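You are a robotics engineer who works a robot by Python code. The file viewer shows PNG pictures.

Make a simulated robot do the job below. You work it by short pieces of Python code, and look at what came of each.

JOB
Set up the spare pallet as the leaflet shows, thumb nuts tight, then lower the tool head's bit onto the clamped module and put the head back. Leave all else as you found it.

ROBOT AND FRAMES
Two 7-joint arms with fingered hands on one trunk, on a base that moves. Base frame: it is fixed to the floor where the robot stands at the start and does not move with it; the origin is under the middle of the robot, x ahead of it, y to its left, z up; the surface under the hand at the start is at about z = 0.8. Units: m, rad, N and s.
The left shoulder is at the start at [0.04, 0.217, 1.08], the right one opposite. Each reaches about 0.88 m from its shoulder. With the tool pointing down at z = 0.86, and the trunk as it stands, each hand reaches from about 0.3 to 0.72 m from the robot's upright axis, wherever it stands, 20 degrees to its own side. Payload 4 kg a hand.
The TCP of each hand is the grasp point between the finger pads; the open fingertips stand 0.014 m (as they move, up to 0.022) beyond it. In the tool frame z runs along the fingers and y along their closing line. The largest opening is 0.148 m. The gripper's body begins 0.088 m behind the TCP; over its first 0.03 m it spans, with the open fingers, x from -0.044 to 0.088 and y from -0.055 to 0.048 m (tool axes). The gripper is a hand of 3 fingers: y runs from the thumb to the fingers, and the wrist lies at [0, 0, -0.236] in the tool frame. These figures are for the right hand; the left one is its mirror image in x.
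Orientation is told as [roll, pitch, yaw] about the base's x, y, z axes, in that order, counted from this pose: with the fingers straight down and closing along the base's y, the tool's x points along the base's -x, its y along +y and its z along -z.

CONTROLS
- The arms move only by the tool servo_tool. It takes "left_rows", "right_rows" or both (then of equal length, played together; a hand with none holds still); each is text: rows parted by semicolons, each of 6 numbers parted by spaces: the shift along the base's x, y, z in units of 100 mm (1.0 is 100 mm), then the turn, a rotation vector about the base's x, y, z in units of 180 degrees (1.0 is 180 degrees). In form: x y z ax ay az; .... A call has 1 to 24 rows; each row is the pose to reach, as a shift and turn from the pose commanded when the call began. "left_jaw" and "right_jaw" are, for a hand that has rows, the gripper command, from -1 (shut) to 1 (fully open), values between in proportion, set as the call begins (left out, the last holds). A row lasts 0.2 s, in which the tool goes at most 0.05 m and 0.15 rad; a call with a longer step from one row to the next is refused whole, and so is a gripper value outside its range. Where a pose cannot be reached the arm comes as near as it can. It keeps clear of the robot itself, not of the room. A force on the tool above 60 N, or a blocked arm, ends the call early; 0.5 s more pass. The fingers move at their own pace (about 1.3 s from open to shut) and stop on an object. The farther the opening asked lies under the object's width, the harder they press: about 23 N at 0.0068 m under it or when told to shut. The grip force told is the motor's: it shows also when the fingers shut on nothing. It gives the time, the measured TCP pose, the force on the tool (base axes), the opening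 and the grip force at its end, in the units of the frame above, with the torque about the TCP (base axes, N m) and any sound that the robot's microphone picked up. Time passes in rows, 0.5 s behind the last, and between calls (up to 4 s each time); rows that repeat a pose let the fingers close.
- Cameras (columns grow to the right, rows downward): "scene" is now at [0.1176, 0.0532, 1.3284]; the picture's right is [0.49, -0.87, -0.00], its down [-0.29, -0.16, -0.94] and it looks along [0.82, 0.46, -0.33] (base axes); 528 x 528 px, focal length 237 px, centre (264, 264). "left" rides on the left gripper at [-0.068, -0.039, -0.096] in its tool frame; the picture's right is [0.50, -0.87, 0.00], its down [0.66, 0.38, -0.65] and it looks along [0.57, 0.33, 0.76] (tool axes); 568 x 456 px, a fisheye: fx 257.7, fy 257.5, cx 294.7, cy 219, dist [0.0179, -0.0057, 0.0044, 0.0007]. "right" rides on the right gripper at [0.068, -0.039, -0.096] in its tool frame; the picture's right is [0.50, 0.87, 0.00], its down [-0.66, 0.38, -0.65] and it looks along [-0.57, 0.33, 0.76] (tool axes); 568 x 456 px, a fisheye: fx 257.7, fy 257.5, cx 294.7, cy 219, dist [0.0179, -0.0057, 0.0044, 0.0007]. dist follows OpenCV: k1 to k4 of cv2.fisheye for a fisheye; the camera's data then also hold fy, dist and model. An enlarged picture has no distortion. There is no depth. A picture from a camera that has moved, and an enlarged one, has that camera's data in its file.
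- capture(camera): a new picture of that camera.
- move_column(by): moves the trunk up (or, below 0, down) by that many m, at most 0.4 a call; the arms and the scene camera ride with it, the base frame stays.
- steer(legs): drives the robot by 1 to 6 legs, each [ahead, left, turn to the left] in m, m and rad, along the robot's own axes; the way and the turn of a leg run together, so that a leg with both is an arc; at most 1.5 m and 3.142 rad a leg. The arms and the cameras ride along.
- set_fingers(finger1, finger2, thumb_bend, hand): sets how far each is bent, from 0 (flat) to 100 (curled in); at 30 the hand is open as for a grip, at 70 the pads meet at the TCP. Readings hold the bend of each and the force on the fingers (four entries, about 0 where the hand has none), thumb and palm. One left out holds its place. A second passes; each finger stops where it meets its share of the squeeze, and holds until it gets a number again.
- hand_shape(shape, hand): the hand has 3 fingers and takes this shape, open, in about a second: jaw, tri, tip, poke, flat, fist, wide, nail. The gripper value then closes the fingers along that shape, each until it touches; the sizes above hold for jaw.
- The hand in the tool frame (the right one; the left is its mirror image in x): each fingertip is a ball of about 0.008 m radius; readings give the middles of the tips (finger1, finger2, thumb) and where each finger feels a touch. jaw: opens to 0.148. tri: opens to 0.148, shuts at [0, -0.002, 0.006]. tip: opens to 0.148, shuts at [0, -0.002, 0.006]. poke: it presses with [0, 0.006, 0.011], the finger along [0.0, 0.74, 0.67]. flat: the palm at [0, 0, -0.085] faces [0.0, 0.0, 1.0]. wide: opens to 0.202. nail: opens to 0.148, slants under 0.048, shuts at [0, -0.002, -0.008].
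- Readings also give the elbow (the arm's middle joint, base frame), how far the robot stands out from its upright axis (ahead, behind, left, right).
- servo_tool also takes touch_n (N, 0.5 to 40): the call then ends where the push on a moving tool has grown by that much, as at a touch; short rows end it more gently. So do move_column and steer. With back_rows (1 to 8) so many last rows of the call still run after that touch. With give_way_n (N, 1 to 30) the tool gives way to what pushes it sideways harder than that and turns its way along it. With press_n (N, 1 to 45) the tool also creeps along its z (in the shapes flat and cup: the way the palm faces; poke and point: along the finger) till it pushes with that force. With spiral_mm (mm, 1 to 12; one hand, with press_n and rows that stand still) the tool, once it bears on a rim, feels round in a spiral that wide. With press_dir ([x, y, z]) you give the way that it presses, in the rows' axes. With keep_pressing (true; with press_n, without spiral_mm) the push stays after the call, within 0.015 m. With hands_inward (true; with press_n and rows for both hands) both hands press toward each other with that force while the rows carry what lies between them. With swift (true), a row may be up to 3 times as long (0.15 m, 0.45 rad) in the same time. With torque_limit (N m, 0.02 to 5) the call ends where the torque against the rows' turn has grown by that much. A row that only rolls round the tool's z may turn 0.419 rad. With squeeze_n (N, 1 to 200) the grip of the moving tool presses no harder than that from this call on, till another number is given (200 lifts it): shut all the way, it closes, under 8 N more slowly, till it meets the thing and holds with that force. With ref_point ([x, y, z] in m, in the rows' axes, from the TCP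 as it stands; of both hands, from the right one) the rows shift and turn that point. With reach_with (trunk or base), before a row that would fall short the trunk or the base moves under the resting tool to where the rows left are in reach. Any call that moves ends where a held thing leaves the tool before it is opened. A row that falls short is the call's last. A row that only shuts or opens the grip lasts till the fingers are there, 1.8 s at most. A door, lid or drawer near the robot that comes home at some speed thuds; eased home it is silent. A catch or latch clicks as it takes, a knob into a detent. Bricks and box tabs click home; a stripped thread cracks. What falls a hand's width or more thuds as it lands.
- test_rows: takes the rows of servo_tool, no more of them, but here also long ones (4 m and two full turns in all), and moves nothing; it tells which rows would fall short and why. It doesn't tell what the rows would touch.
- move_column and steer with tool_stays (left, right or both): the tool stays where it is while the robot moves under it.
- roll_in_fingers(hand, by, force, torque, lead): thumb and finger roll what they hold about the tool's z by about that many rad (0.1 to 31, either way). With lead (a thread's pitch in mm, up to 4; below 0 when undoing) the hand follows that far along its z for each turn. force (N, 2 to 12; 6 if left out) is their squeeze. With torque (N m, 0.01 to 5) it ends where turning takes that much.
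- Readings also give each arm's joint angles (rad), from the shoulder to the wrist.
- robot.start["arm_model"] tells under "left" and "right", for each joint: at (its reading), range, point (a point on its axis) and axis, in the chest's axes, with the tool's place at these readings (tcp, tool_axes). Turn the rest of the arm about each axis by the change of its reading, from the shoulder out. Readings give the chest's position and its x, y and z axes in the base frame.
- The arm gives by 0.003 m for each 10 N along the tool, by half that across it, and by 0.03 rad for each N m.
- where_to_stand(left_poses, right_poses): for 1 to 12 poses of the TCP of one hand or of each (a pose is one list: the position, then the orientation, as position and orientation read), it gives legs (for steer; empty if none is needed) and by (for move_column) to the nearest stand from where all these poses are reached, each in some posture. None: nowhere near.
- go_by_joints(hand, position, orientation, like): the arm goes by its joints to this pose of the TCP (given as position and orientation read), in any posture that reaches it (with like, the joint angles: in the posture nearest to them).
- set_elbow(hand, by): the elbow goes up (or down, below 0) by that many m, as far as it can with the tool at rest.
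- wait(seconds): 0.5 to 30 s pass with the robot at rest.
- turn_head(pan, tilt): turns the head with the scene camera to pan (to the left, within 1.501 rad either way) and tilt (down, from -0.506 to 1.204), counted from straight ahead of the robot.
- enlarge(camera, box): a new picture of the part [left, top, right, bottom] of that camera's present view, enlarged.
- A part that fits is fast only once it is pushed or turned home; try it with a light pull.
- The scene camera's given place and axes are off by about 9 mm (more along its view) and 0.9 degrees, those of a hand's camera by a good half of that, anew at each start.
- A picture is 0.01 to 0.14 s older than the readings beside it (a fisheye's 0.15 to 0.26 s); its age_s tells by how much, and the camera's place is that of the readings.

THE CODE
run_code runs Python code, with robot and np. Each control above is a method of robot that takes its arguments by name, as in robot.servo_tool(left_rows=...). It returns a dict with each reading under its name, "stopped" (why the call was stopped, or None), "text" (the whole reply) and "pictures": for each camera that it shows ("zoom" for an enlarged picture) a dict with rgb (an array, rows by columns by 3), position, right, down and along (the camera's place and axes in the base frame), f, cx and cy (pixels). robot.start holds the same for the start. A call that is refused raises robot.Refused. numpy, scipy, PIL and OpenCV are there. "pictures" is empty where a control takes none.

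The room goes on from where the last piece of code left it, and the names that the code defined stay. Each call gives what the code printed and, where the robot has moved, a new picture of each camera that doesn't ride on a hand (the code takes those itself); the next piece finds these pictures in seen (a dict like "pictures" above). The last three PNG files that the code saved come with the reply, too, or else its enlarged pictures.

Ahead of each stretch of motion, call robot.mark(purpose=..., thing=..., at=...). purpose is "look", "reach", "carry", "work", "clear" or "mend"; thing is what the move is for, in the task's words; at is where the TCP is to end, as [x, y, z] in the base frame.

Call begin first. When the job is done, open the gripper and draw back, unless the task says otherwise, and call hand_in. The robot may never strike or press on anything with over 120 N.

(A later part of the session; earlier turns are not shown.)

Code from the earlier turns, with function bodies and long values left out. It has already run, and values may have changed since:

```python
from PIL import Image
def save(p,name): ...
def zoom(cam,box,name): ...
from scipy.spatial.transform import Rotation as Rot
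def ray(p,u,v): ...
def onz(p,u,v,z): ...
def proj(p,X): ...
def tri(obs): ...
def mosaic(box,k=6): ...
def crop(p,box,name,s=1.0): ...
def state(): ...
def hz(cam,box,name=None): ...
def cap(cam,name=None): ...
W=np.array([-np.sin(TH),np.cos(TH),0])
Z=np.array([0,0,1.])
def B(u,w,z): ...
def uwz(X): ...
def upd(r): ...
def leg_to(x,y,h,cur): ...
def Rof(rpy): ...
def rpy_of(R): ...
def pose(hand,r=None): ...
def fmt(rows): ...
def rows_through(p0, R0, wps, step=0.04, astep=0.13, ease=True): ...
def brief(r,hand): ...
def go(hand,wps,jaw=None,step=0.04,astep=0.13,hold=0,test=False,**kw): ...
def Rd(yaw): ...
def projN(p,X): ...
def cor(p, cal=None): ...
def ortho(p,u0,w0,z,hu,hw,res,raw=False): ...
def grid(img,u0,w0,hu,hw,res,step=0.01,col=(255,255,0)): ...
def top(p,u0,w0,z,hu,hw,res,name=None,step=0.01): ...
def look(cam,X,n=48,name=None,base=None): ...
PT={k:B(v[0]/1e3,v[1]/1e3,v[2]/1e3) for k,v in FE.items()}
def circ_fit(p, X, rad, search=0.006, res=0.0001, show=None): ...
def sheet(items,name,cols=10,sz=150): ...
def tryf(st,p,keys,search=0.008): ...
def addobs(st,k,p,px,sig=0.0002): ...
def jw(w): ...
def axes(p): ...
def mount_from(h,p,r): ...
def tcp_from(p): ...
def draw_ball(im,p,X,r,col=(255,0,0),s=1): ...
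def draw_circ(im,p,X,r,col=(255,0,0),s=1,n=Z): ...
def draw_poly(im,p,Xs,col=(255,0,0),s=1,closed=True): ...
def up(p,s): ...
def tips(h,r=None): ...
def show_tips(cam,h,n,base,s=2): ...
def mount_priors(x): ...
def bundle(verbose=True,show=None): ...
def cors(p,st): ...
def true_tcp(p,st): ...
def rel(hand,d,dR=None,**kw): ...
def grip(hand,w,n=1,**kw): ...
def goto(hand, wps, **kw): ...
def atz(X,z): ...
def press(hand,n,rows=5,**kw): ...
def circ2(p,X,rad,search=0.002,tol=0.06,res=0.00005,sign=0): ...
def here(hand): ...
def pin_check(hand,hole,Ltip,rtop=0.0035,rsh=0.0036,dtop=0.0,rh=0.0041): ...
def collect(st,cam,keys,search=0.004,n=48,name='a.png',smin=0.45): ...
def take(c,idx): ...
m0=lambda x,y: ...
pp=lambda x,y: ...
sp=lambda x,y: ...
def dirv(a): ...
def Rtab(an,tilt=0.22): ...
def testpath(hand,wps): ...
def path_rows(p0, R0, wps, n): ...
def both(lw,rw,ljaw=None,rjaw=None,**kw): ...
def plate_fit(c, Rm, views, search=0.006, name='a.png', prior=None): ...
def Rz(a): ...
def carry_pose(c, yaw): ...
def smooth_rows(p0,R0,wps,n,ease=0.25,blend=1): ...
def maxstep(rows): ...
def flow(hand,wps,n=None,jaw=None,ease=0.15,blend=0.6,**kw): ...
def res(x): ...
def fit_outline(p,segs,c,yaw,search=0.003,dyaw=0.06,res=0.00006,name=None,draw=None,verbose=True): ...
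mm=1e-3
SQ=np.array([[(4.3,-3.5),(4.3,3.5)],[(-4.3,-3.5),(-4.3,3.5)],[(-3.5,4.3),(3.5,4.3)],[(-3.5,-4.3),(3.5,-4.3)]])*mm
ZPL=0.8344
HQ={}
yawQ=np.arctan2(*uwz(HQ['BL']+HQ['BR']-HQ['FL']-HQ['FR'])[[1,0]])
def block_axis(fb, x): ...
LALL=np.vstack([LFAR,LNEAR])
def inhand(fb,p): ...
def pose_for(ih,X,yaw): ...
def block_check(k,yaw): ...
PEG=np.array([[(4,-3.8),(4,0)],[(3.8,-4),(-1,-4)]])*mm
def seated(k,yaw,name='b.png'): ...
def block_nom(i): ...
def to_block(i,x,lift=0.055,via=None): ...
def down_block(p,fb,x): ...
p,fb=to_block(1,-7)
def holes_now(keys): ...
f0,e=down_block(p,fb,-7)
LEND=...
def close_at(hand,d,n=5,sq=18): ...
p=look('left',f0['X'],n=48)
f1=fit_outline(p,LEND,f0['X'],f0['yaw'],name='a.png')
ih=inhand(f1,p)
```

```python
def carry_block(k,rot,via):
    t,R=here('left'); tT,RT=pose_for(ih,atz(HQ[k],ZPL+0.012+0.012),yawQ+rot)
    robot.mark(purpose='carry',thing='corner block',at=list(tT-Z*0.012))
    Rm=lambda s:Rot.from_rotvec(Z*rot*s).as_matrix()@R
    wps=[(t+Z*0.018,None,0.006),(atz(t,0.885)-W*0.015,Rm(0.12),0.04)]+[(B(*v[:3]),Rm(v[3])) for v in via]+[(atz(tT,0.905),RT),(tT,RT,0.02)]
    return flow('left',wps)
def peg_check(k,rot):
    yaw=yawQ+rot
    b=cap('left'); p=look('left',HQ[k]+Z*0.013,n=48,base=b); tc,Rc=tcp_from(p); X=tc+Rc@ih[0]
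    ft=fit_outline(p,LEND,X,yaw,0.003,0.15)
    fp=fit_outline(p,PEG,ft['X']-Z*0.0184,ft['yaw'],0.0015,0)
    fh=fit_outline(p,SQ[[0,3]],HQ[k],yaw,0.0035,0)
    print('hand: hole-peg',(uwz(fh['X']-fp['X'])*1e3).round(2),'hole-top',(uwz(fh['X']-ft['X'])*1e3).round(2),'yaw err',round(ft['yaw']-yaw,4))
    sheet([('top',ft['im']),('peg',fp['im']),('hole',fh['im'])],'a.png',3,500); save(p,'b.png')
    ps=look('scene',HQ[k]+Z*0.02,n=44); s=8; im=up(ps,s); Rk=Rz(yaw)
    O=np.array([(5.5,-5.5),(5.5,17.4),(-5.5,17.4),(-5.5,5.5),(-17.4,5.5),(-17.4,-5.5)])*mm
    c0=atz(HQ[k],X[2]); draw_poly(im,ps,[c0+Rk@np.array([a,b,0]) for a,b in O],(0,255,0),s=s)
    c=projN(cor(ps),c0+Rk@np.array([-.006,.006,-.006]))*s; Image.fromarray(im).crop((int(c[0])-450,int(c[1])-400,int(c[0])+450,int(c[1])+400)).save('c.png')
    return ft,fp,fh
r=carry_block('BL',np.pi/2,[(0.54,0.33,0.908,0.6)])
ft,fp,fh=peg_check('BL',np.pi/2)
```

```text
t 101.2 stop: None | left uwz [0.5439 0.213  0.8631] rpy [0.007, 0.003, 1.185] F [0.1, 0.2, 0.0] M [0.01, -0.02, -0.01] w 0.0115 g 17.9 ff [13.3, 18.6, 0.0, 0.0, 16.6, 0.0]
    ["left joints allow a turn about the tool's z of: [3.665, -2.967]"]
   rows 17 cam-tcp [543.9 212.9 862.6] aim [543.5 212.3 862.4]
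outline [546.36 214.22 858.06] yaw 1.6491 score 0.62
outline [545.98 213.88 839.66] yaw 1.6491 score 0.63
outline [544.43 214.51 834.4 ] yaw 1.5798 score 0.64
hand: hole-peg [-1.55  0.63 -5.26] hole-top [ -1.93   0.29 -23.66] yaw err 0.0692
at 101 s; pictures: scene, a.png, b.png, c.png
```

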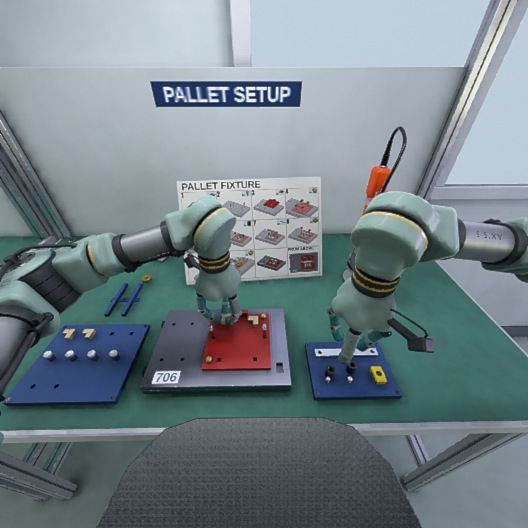

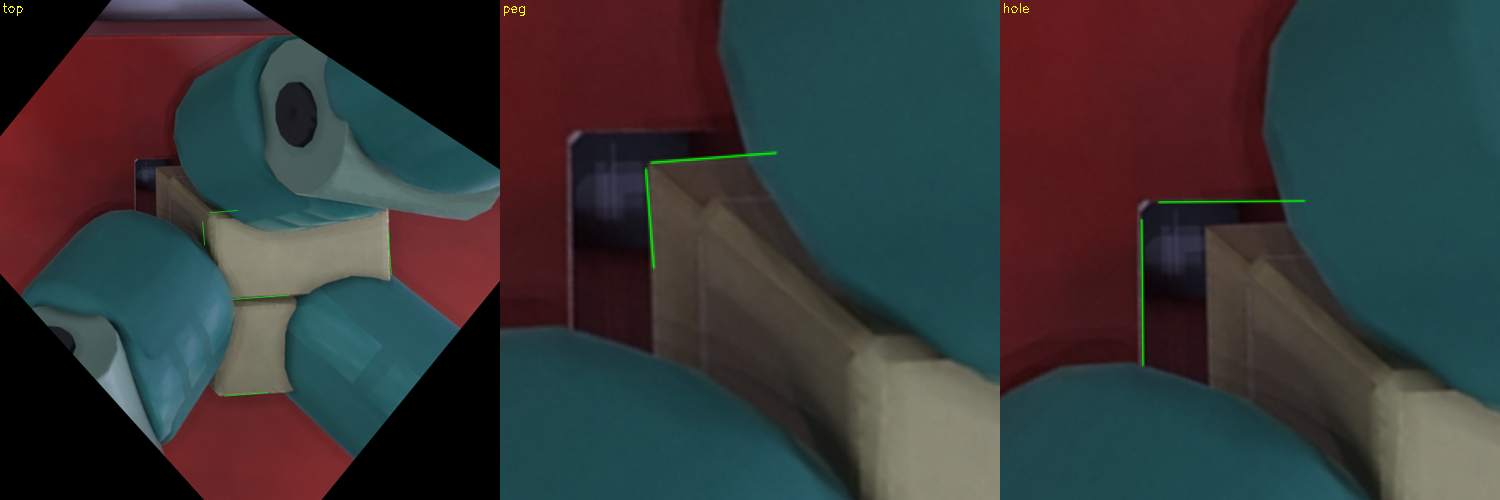

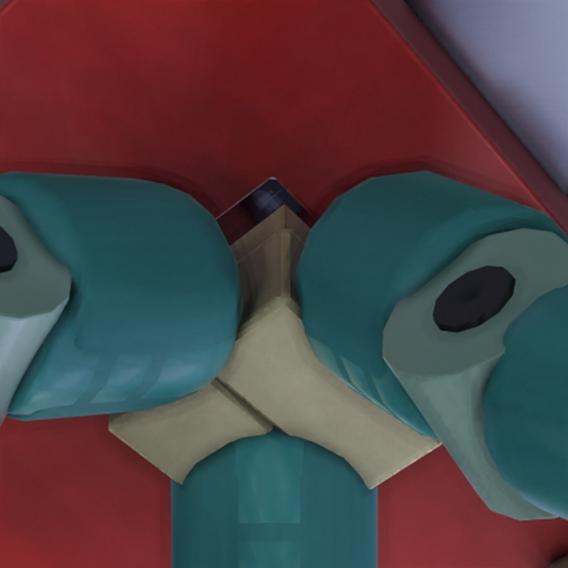

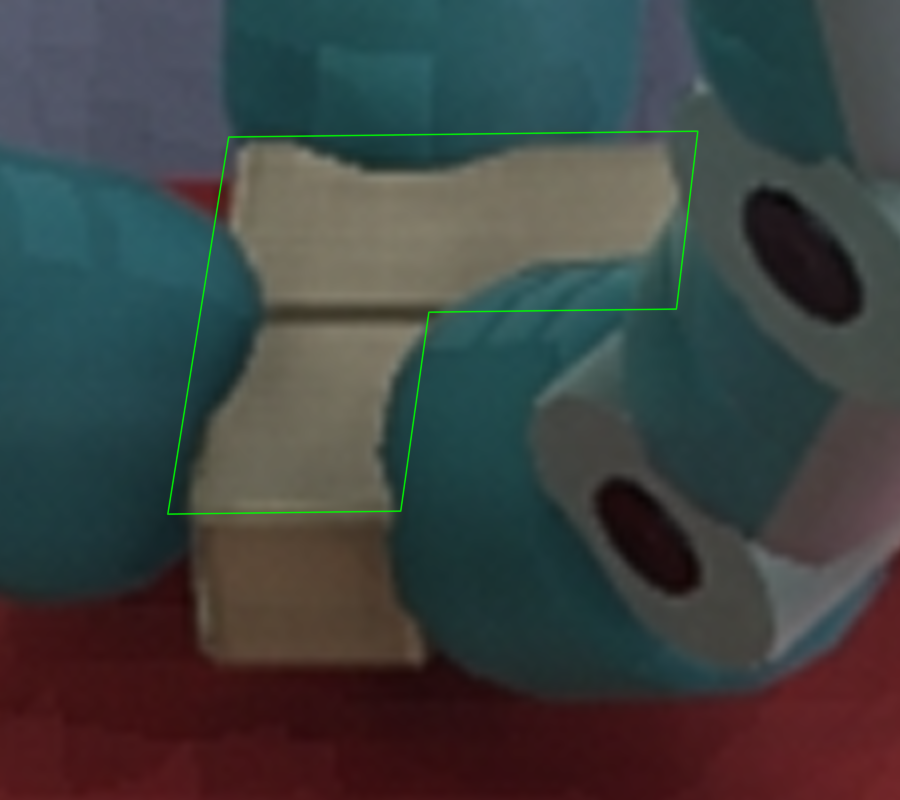

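```python
def insert_block(k,d,dyaw,pegX,depth=0.016,tn=6):
    t,R=here('left'); dR=Rot.from_rotvec(Z*dyaw).as_matrix(); a=pegX+dR@(t-pegX)+d; Ra=dR@R
    robot.mark(purpose='work',thing='corner block into its hole',at=list(atz(a,0.8515)))
    r=goto('left',[(a-Z*0.002,Ra,0.004),(a-Z*depth,Ra,0.002)],touch_n=tn); print(r.get('left_touch'))
    look('left',HQ[k]+Z*0.008,n=52,name='a.png'); return r
r=insert_block('BL',B(-0.0009,0.0013,0),-0.03,fp['X'],0.0145)
```

```text
t 103.4 stop: stopped in row 8 (left hand): the force on the tool changed by as much as was asked; the commanded pose now lies on the row's line, as far along as the tool got | left uwz [0.5426 0.2147 0.8523] rpy [0.002, 0.002, 1.158] F [0.8, -1.9, 1.5] M [-0.06, 0.0, 0.02] w 0.0117 g 18.2 ff [12.7, 20.6, 0.1, 0.1, 19.3, 0.0]
    ["left joints allow a turn about the tool's z of: [3.665, -2.967]", "stopped in row 8 (left hand): the force on the tool changed by as much as was asked; the commanded pose now lies on the row's line, as far along as the tool got"]
   cam-tcp [542.8 214.6 852.3] [0.0021 0.0021 1.3796] aim [543.  214.3 848.1]
[[-0.0038, 0.0054, 0.0049], [0.0094, 0.0044, 0.0054], [0.0011, -0.0084, 0.0063]]
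at 103 s; pictures: scene, a.png
```

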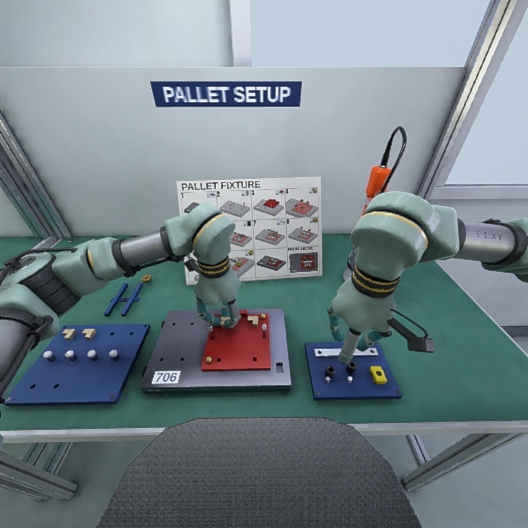

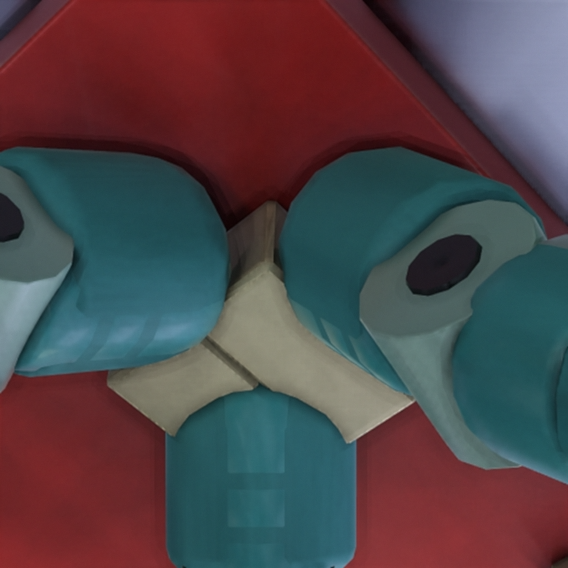

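```python
r=press('left',12,4)
t,R=here('left')
robot.mark(purpose='clear',thing='second corner block',at=list(t+Z*0.05))
r=grip('left',0.027)
look('left',HQ['BL']+Z*0.008,n=52,name='a.png'); seated('BL',yawQ+np.pi/2)
```

```text
t 104.8 stop: None | left uwz [0.5424 0.2146 0.852 ] rpy [-0.003, 0.008, 1.158] F [1.4, -1.1, 12.3] M [-0.04, 0.0, -0.01] w 0.0128 g 17.8 ff [13.6, 24.4, 0.0, 0.1, 23.9, 0.1]
    ["left joints allow a turn about the tool's z of: [3.665, -2.967]"]
   cam-tcp [541.9 213.6 851.9] [-0.003   0.0066  1.381 ] meanF [1.66, -0.77, 9.08]
t 107.2 stop: None | left uwz [0.5423 0.2148 0.8523] rpy [0.0, 0.006, 1.159] F [-0.7, -0.3, 0.4] M [0.0, 0.02, -0.02] w 0.0259 g 0.1 ff [1.5, 2.1, 0.1, 0.1, 0.1, 0.0]
    ["left joints allow a turn about the tool's z of: [3.665, -2.967]"]
   tips [[-0.0119, 0.0077, 0.0029], [0.0131, 0.0084, 0.0029], [-0.0004, -0.018, 0.0037]]
at 107 s; pictures: scene, a.png, b.png
```

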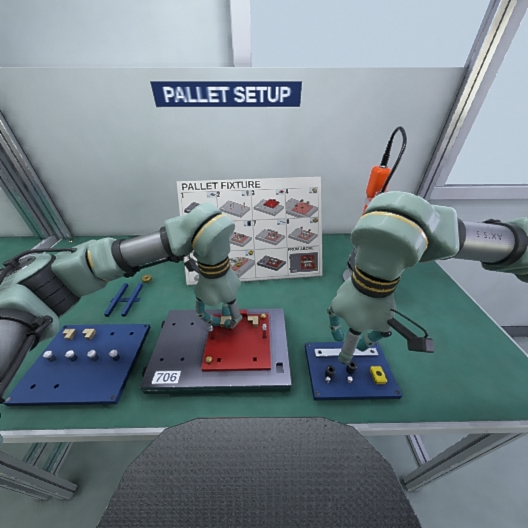

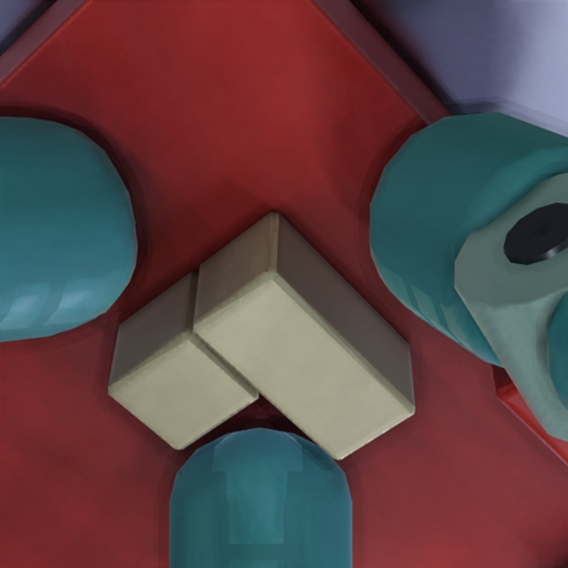

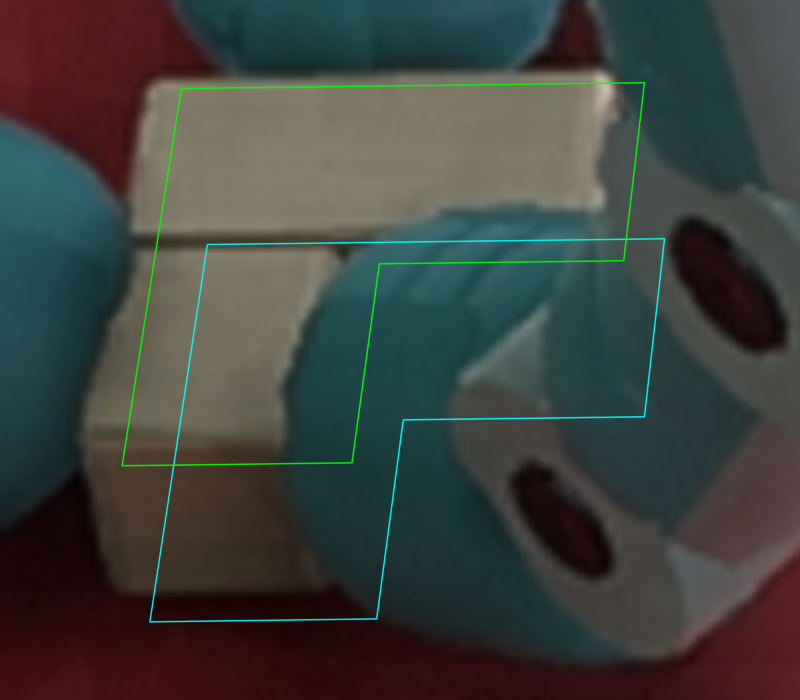

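```python
t,R=here('left')
r=goto('left',[(t+Z*0.02,None,0.012),(atz(t,0.912),None,0.025)])
seated('BL',yawQ+np.pi/2,'b.png'); pa=look('left',HQ['BL']+Z*0.008,n=40,name='a.png')
pr=look('right',HQ['BL']+Z*0.008,n=40,name='c.png')
```

```text
t 108.5 stop: None | left uwz [0.541  0.213  0.9067] rpy [0.002, -0.004, 1.16] F [-0.3, 0.5, -0.1] M [0.03, -0.02, 0.01] w 0.0262 g 0.0 ff [0.0, 0.0, 0.0, 0.0, 0.0, 0.0]
    ["left joints allow a turn about the tool's z of: [3.491, -2.967]"]
   cam-tcp [540.9 212.7 905.6] [ 0.0018 -0.0034  1.3814] aim [541.9 213.8 912. ]
at 109 s; pictures: scene, b.png, a.png, c.png
```

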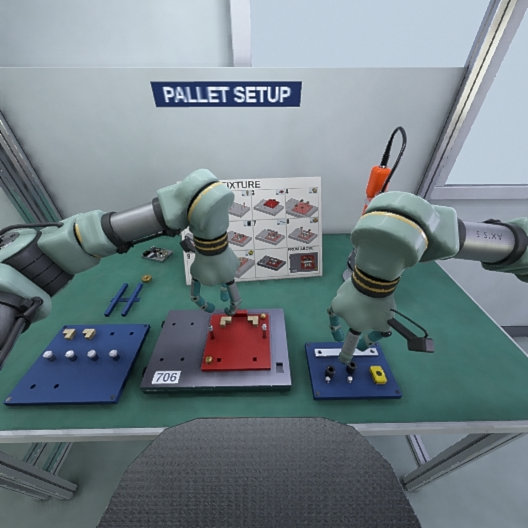

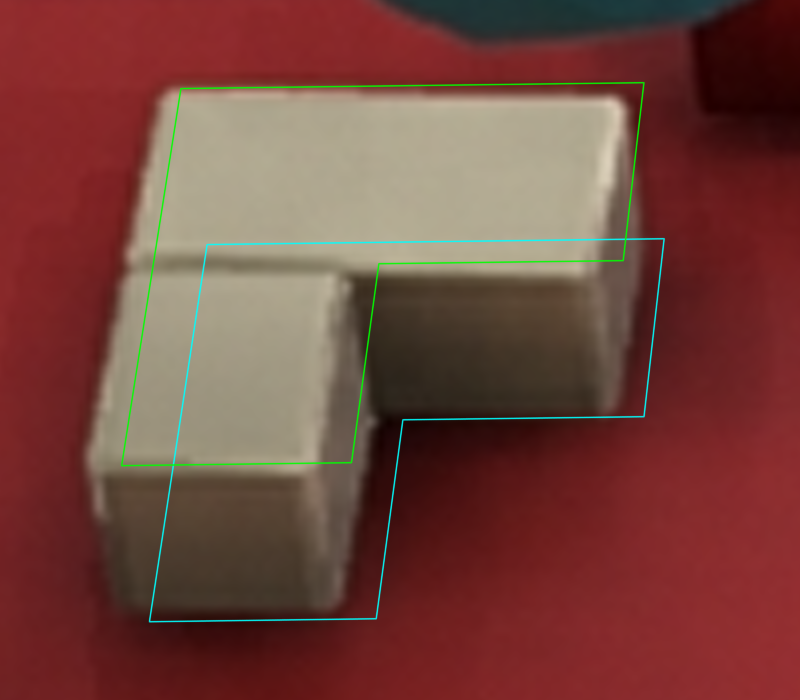

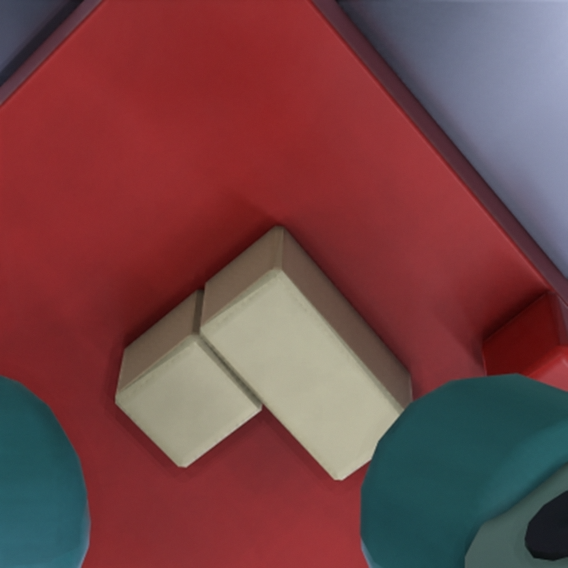

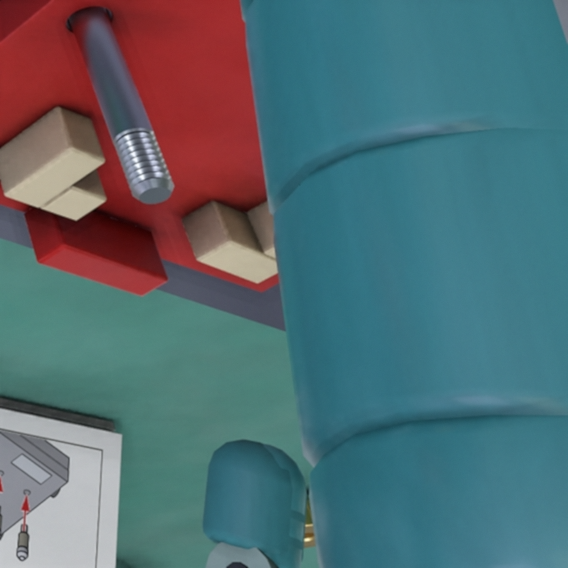

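```python
def block_nom(i): return dict(X=B(0.5308-0.0005*i,0.4353+0.0457*i,0.8237),yaw=0.0105)
A,RA=block_axis(block_nom(2),7)
robot.mark(purpose='reach',thing='third corner block',at=list(atz(A,0.829)))
r=flow('left',[(B(0.535,0.36,0.905),Rd(0.45)),(atz(A,0.885)-W*0.03,RA),(atz(A,0.852),RA,0.025)])
p=look('left',block_nom(2)['X'],n=48); fb=fit_outline(p,LALL,block_nom(2)['X'],0.0105,0.004,0.03,name='a.png')
def down_block(p,fb,x):
    A,RA=block_axis(fb,x); tc,Rc=tcp_from(p); t,R=here('left'); dl=t-tc
    A=(A+dl+block_axis(dict(fb,X=NOMX),x)[0])/2
    r=goto('left',[(atz(A,0.84),RA,0.005),(atz(A,0.834),RA,0.005),(atz(A,0.825),RA,0.002)],touch_n=2.5)
    print(r.get('left_touch'))
    p=look('left',fb['X'],n=52); f0=fit_outline(p,LALL,fb['X'],fb['yaw'],name='b.png'); A2,_=block_axis(f0,x); e=uwz(A2-tcp_from(p)[0])*1e3; print('axis off',e)
    return f0,e
NOMX=block_nom(2)['X']
f0,e=down_block(p,fb,7)
```

```text
t 113.0 stop: None | left uwz [0.5249 0.5295 0.8506] rpy [0.001, 0.008, -0.598] F [-0.3, -0.6, -0.3] M [0.02, 0.02, -0.02] w 0.0262 g 0.0 ff [0.0, 0.0, 0.0, 0.1, 0.0, 0.0]
    ["left joints allow a turn about the tool's z of: [1.047, -5.411]"]
   rows 16 cam-tcp [524.9 529.3 850.8] aim [525.7 527.5 852. ]
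outline [530.85 526.4  823.7 ] yaw 0.012 score 0.52
t 115.7 stop: stopped in row 10 (left hand): the force on the tool changed by as much as was asked; the commanded pose now lies on the row's line, as far along as the tool got | left uwz [0.5281 0.5276 0.8289] rpy [-0.005, -0.003, -0.599] F [0.5, -0.1, 0.0] M [-0.01, 0.02, 0.01] w 0.0257 g 0.1 ff [0.0, 0.0, 0.0, 0.0, 0.1, 0.0]
    ["left joints allow a turn about the tool's z of: [1.222, -5.411]", "stopped in row 10 (left hand): the force on the tool changed by as much as was asked; the commanded pose now lies on the row's line, as far along as the tool got"]
   cam-tcp [528.  526.7 829.6] [-0.006  -0.0031 -0.3765] aim [526.2 527.4 825. ]
None
outline [530.13 527.18 823.7 ] yaw 0.0107 score 0.68
axis off [-1.7811  2.239  -6.6085]
at 116 s; pictures: scene, a.png, b.png
```

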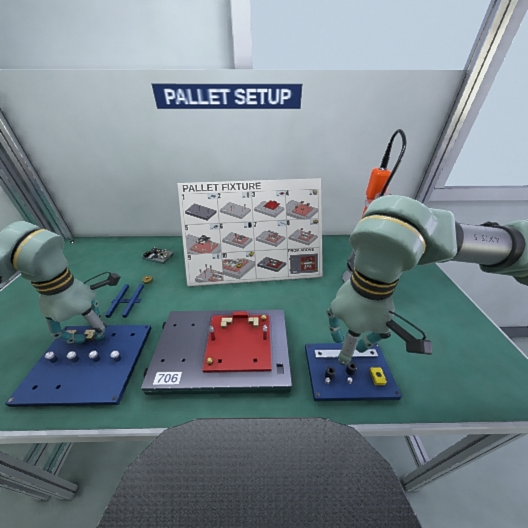

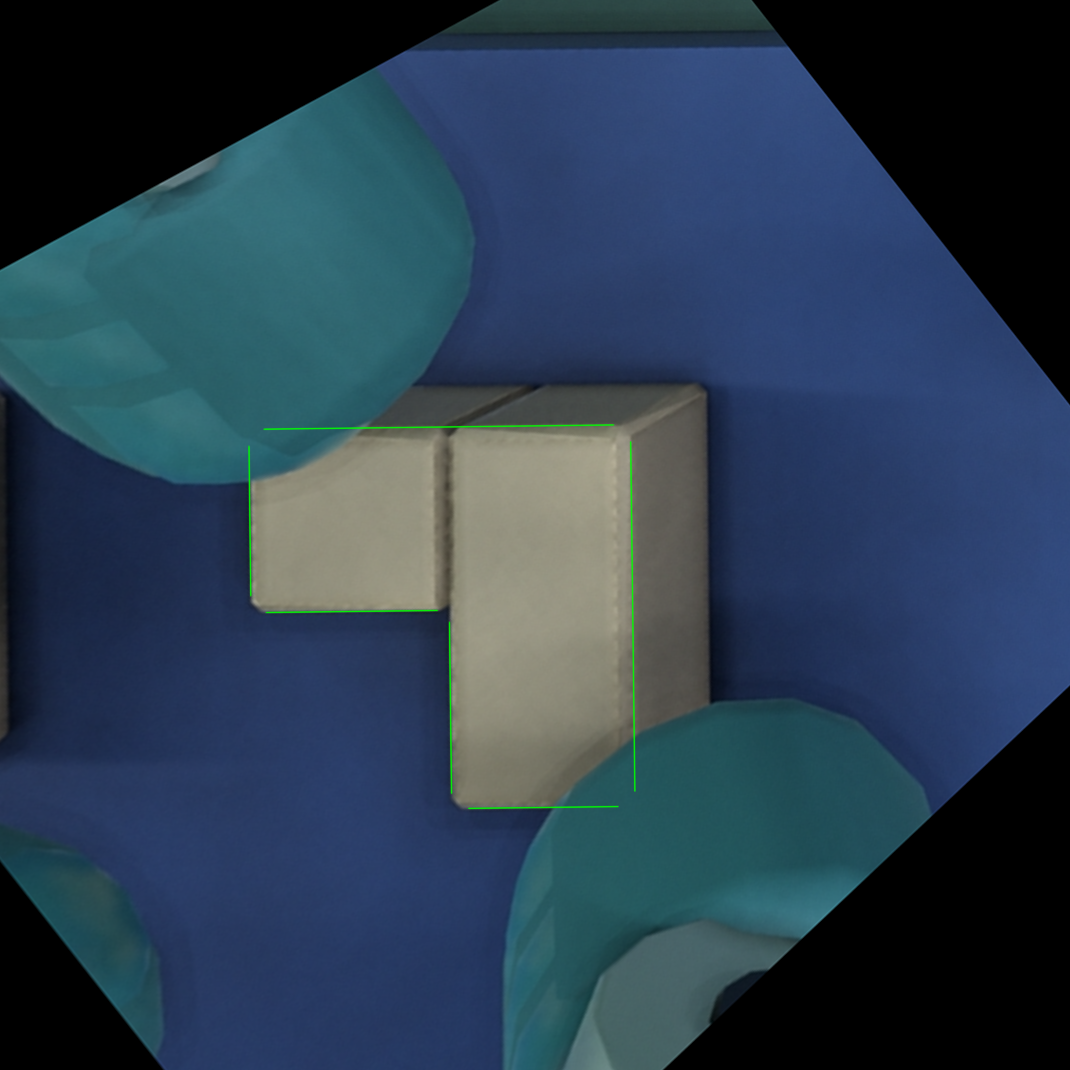

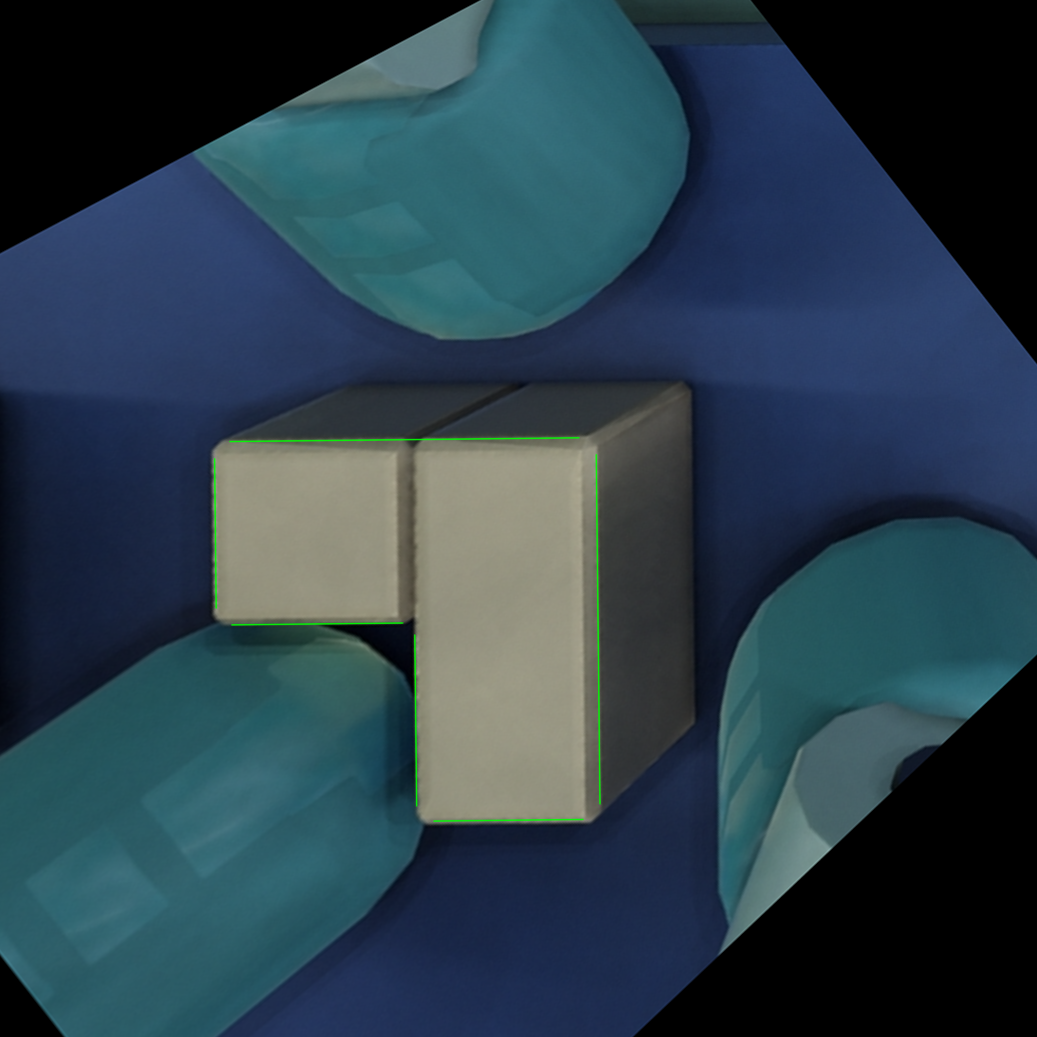

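```python
r=close_at('left',B(-0.0013,0.0015,0))
p=look('left',f0['X'],n=48); zt=tcp_from(p)[0][2]-0.0053; f1=fit_outline(p,LEND,atz(f0['X'],zt),f0['yaw'],name='a.png'); ih=inhand(f1,p); print(ih[0])
def seat_of(k,rot): return HQ[k]+Rz(yawQ+rot)@np.array([0.0008,-0.0009,0])
def carry_block(k,rot,via):
    t,R=here('left'); tT,RT=pose_for(ih,atz(seat_of(k,rot),ZPL+0.0112+0.012),yawQ+rot)
    robot.mark(purpose='carry',thing='corner block',at=list(tT-Z*0.012))
    Rm=lambda s:Rot.from_rotvec(Z*rot*s).as_matrix()@R
    wps=[(t+Z*0.018,None,0.006),(atz(t,0.885)-W*0.015,Rm(0.06),0.04)]+[(B(*v[:3]),Rm(v[3])) for v in via]+[(atz(tT,0.905),RT),(tT,RT,0.02)]
    return wps
wps=carry_block('FL',np.pi,[(0.50,0.40,0.905,0.4),(0.465,0.28,0.908,0.8)])
testpath('left',[(w[0],w[1] if w[1] is not None else here('left')[1]) for w in wps])
print(path_rows(*here('left'),wps,None))
```

```text
t 117.2 stop: None | left uwz [0.5286 0.5296 0.8286] rpy [-0.005, -0.005, -0.599] F [2.2, 0.3, -0.5] M [0.0, -0.02, 0.02] w 0.0111 g 15.9 ff [12.5, 11.8, 0.0, 0.1, 10.2, 0.1]
    ["left joints allow a turn about the tool's z of: [1.222, -5.411]"]
[[-0.0065, 0.0033, 0.0065], [0.0078, 0.0051, 0.0072], [0.0026, -0.0059, 0.0042]]
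outline [529.81 527.08 823.94] yaw -0.0209 score 0.67
[-0.0026  0.0002  0.0053]
left hand would fall short: row 5, 6 (row 5: joint 7 at its end (1 is at the shoulder); short by 0.011 m and 0.89 rad; another posture of the arm reaches the last pose; with reach_with the robot looks for a place from which the rows are in reach)
left fingertips at the last pose, as now bent (base frame): [[0.472, 0.111, 0.857], [0.492, 0.097, 0.857], [0.492, 0.119, 0.858]]
29
at 117 s; pictures: scene, a.png
```

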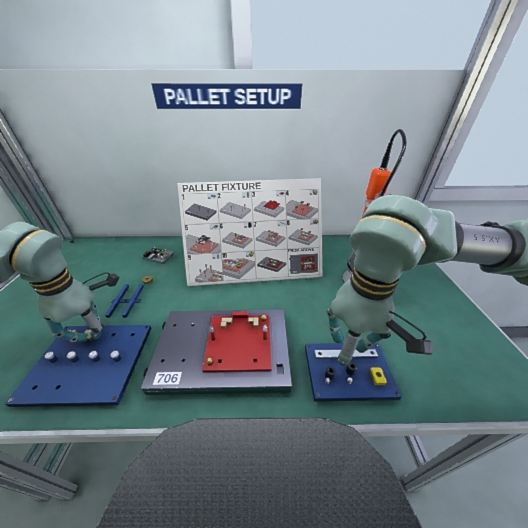

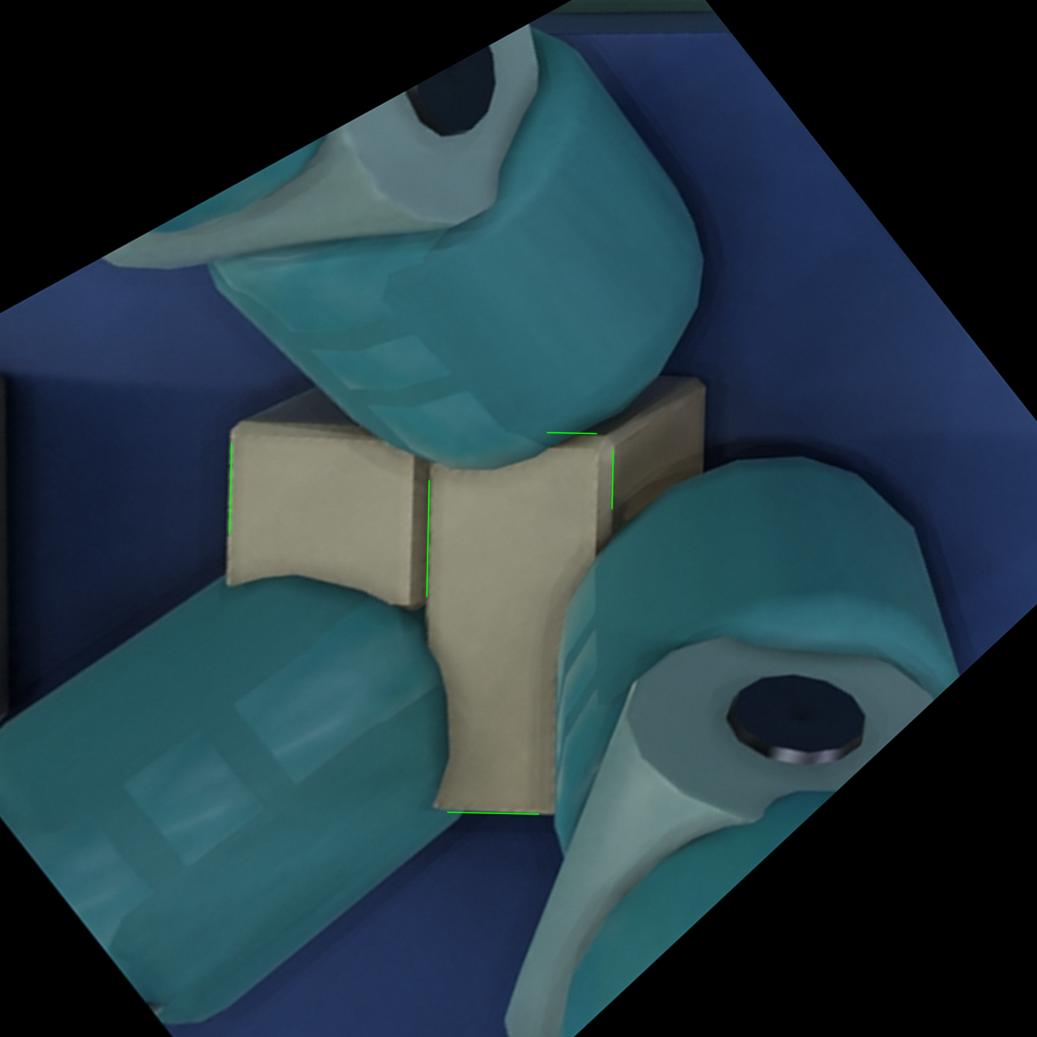

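```python
_pr=path_rows
def unwrap(rows):
    prev=np.zeros(3); out=[]
    for row in rows:
        v=np.array(row[3:]); n=np.linalg.norm(v)
        if n>1e-6: v=min([v,v*(n-2)/n],key=lambda a:np.linalg.norm(a-prev))
        prev=v; out.append(list(row[:3])+list(v))
    return out
def path_rows(p0,R0,wps,n):
    r=_pr(p0,R0,wps,n); return r if n is None else unwrap(r)
rows=smooth_rows(*here('left'),wps,24,0.12,0.5); print(maxstep(rows))
tt=robot.test_rows(left_rows=fmt(rows))['text']; print(tt)
if 'every row' in tt:
    r=flow('left',wps,n=24,ease=0.12,blend=0.5,swift=True)
    ft,fp,fh=peg_check('FL',np.pi)
```

```text
(np.float64(0.023868300351855613), np.float64(0.17614568987069984))
every row is in reach
left fingertips at the last pose, as now bent (base frame): [[0.472, 0.111, 0.857], [0.492, 0.097, 0.857], [0.492, 0.119, 0.858]]
t 123.1 stop: None | left uwz [0.4486 0.2134 0.8627] rpy [-0.002, -0.008, 2.572] F [0.2, 0.2, -0.5] M [0.02, -0.02, -0.01] w 0.0122 g 18.6 ff [15.9, 19.9, 0.0, 0.0, 13.4, 0.0]
    ["left joints allow a turn about the tool's z of: [5.411, -1.222]"]
   rows 24 cam-tcp [448.2 212.7 862.7] aim [450.5 213.  862.9]
outline [445.82 212.12 857.32] yaw 3.1329 score 0.61
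outline [445.69 212.29 838.92] yaw 3.1329 score 0.69
outline [445.97 212.95 834.4 ] yaw 3.1506 score 0.78
hand: hole-peg [ 0.27  0.66 -4.52] hole-top [  0.15   0.84 -22.92] yaw err -0.0178
at 123 s; pictures: scene, a.png, b.png, c.png
```

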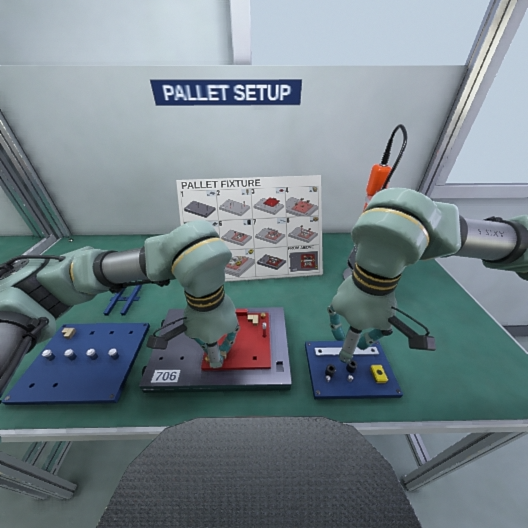

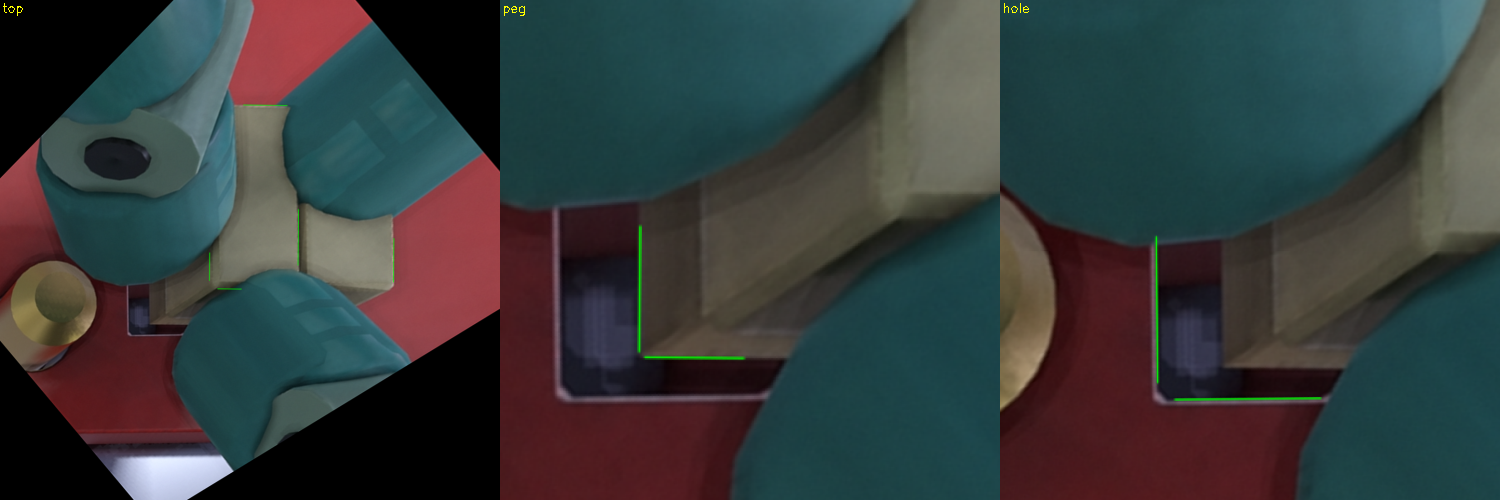

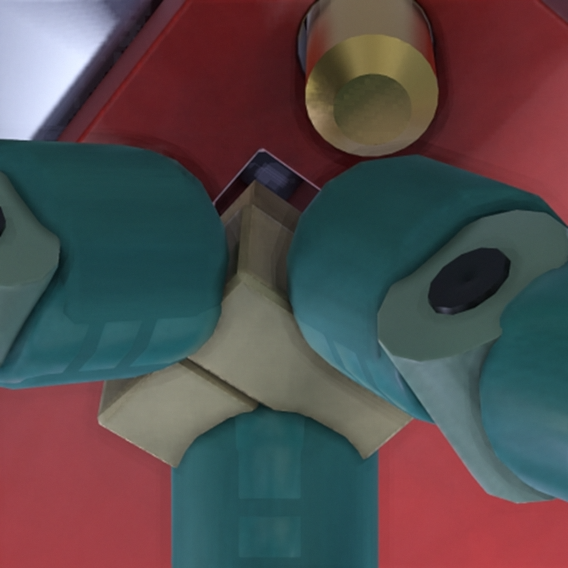

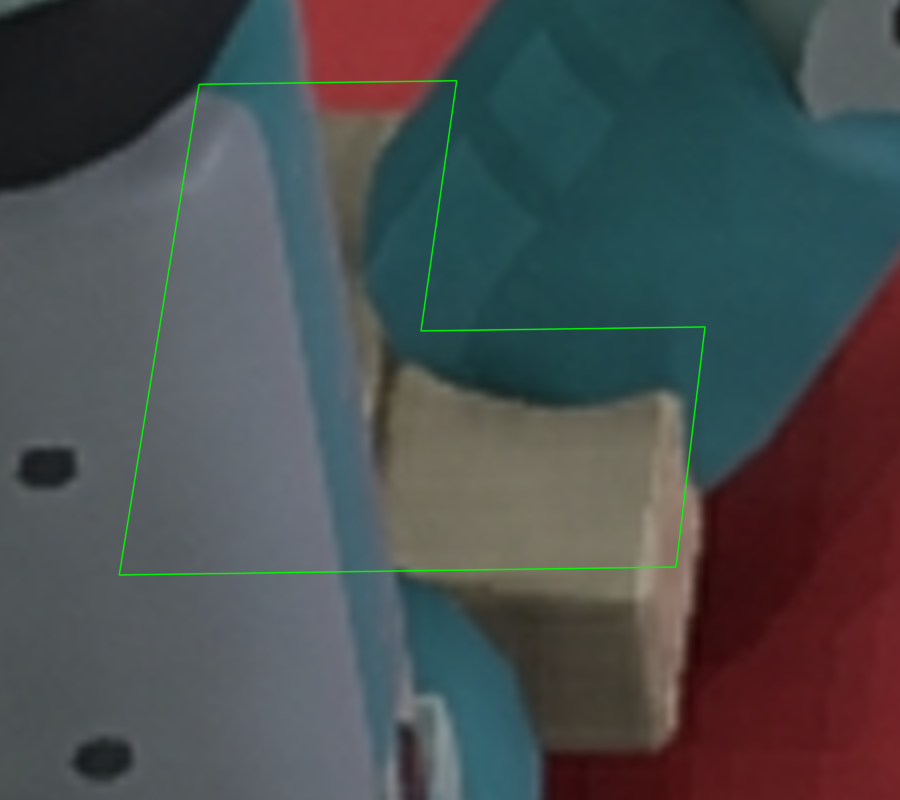

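```python
t,R=here('left')
r=goto('left',[(t+B(0.0003,0,-0.0015),Rot.from_rotvec(Z*0.015).as_matrix()@R)],hold=1)
ft,fp,fh=peg_check('FL',np.pi)
```

```text
t 123.6 stop: None | left uwz [0.4492 0.2131 0.8623] rpy [-0.003, -0.01, 2.59] F [0.5, 0.2, -0.9] M [0.0, 0.0, 0.0] w 0.0122 g 18.5 ff [16.1, 20.1, 0.1, 0.1, 13.4, 0.1]
    ["left joints allow a turn about the tool's z of: [5.411, -1.222]"]
   cam-tcp [449.  212.6 861.8] [-0.0018 -0.0093  2.8119] aim [448.5 212.7 861.2]
outline [446.83 212.3  856.01] yaw 3.1488 score 0.61
outline [446.68 212.47 837.61] yaw 3.1488 score 0.69
outline [446.06 211.96 834.4 ] yaw 3.1506 score 0.72
hand: hole-peg [-0.62 -0.51 -3.21] hole-top [ -0.76  -0.34 -21.61] yaw err -0.0018
at 124 s; pictures: scene, a.png, b.png, c.png
```

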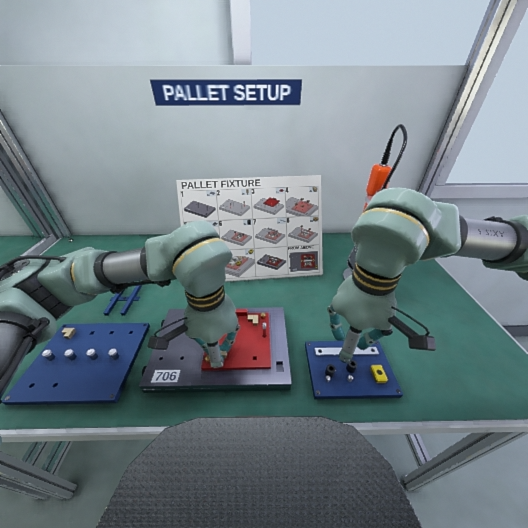

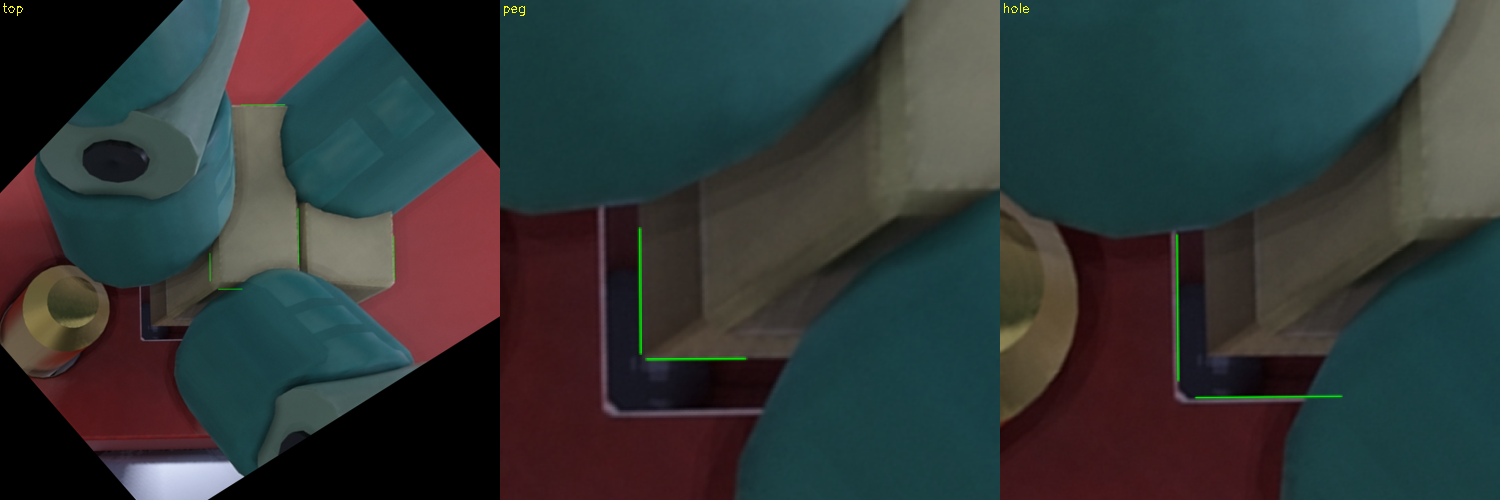

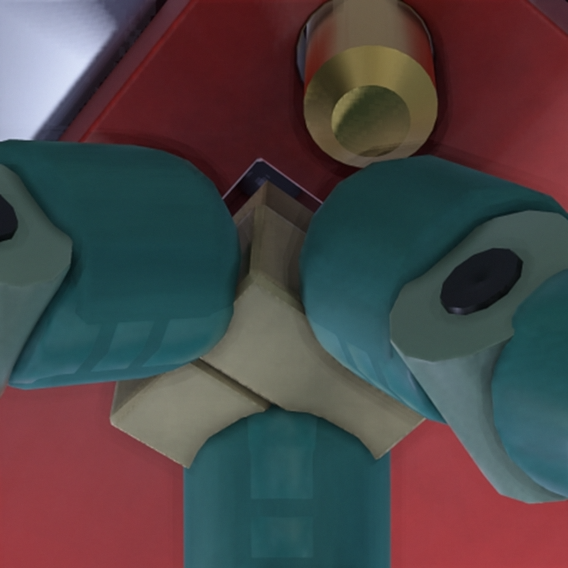

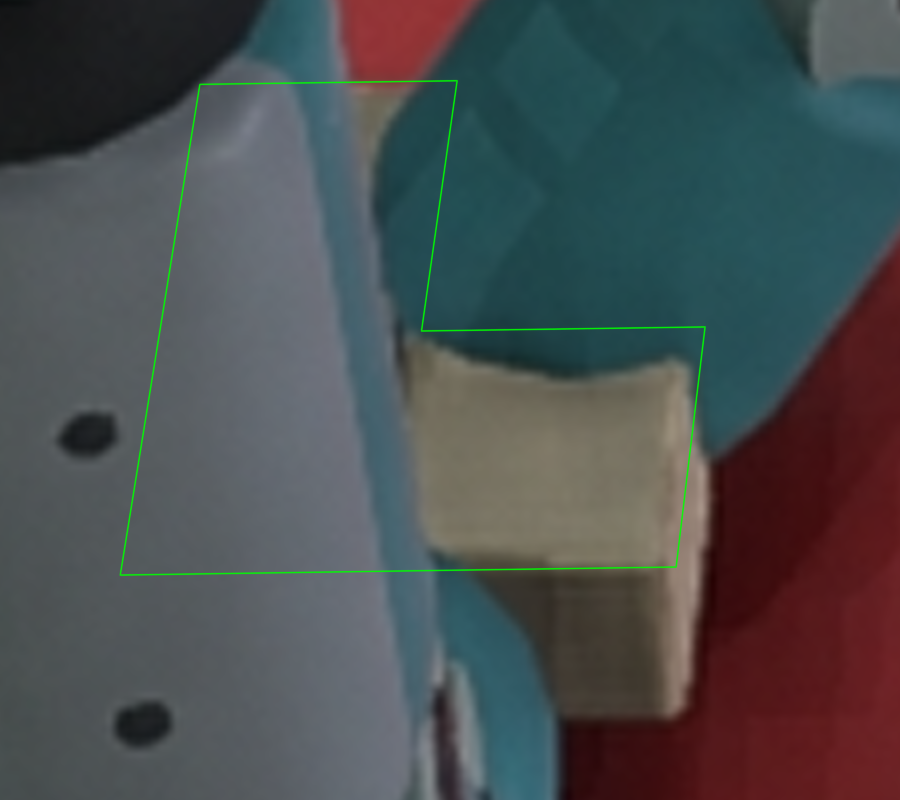

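```python
r=insert_block('FL',B(-0.00075,0.0001,0),0.0,fp['X'],0.014)
zt=here('left')[0][2]
if zt<0.8535:
    r=press('left',10,3); look('left',HQ['FL']+Z*0.008,n=52,name='b.png')
```

```text
t 125.6 stop: stopped in row 7 (left hand): the force on the tool changed by as much as was asked; the commanded pose now lies on the row's line, as far along as the tool got | left uwz [0.4496 0.2134 0.8524] rpy [-0.003, -0.01, 2.59] F [-0.7, -0.6, 1.0] M [-0.03, 0.0, -0.01] w 0.0121 g 17.7 ff [17.2, 22.7, 0.0, 0.0, 15.2, 0.1]
    ["left joints allow a turn about the tool's z of: [5.411, -1.222]", "stopped in row 7 (left hand): the force on the tool changed by as much as was asked; the commanded pose now lies on the row's line, as far along as the tool got"]
   cam-tcp [450.1 213.1 852.2] [-0.0022 -0.0097  2.8121] aim [448.2 212.7 847.8]
[[-0.007, 0.0057, 0.0051], [0.0078, 0.0054, 0.0064], [0.0007, -0.007, 0.0046]]
t 126.3 stop: None | left uwz [0.4496 0.2134 0.8521] rpy [-0.001, -0.004, 2.588] F [-1.2, -1.6, 10.1] M [-0.07, -0.01, 0.01] w 0.0122 g 17.9 ff [20.9, 26.8, 0.0, 0.0, 15.9, 0.1]
    ["left joints allow a turn about the tool's z of: [5.411, -1.222]"]
   cam-tcp [449.1 212.3 851.7] [-0.0013 -0.0046  2.8111] meanF [-0.25, -1.2, 6.47]
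at 126 s; pictures: scene, a.png, b.png
```

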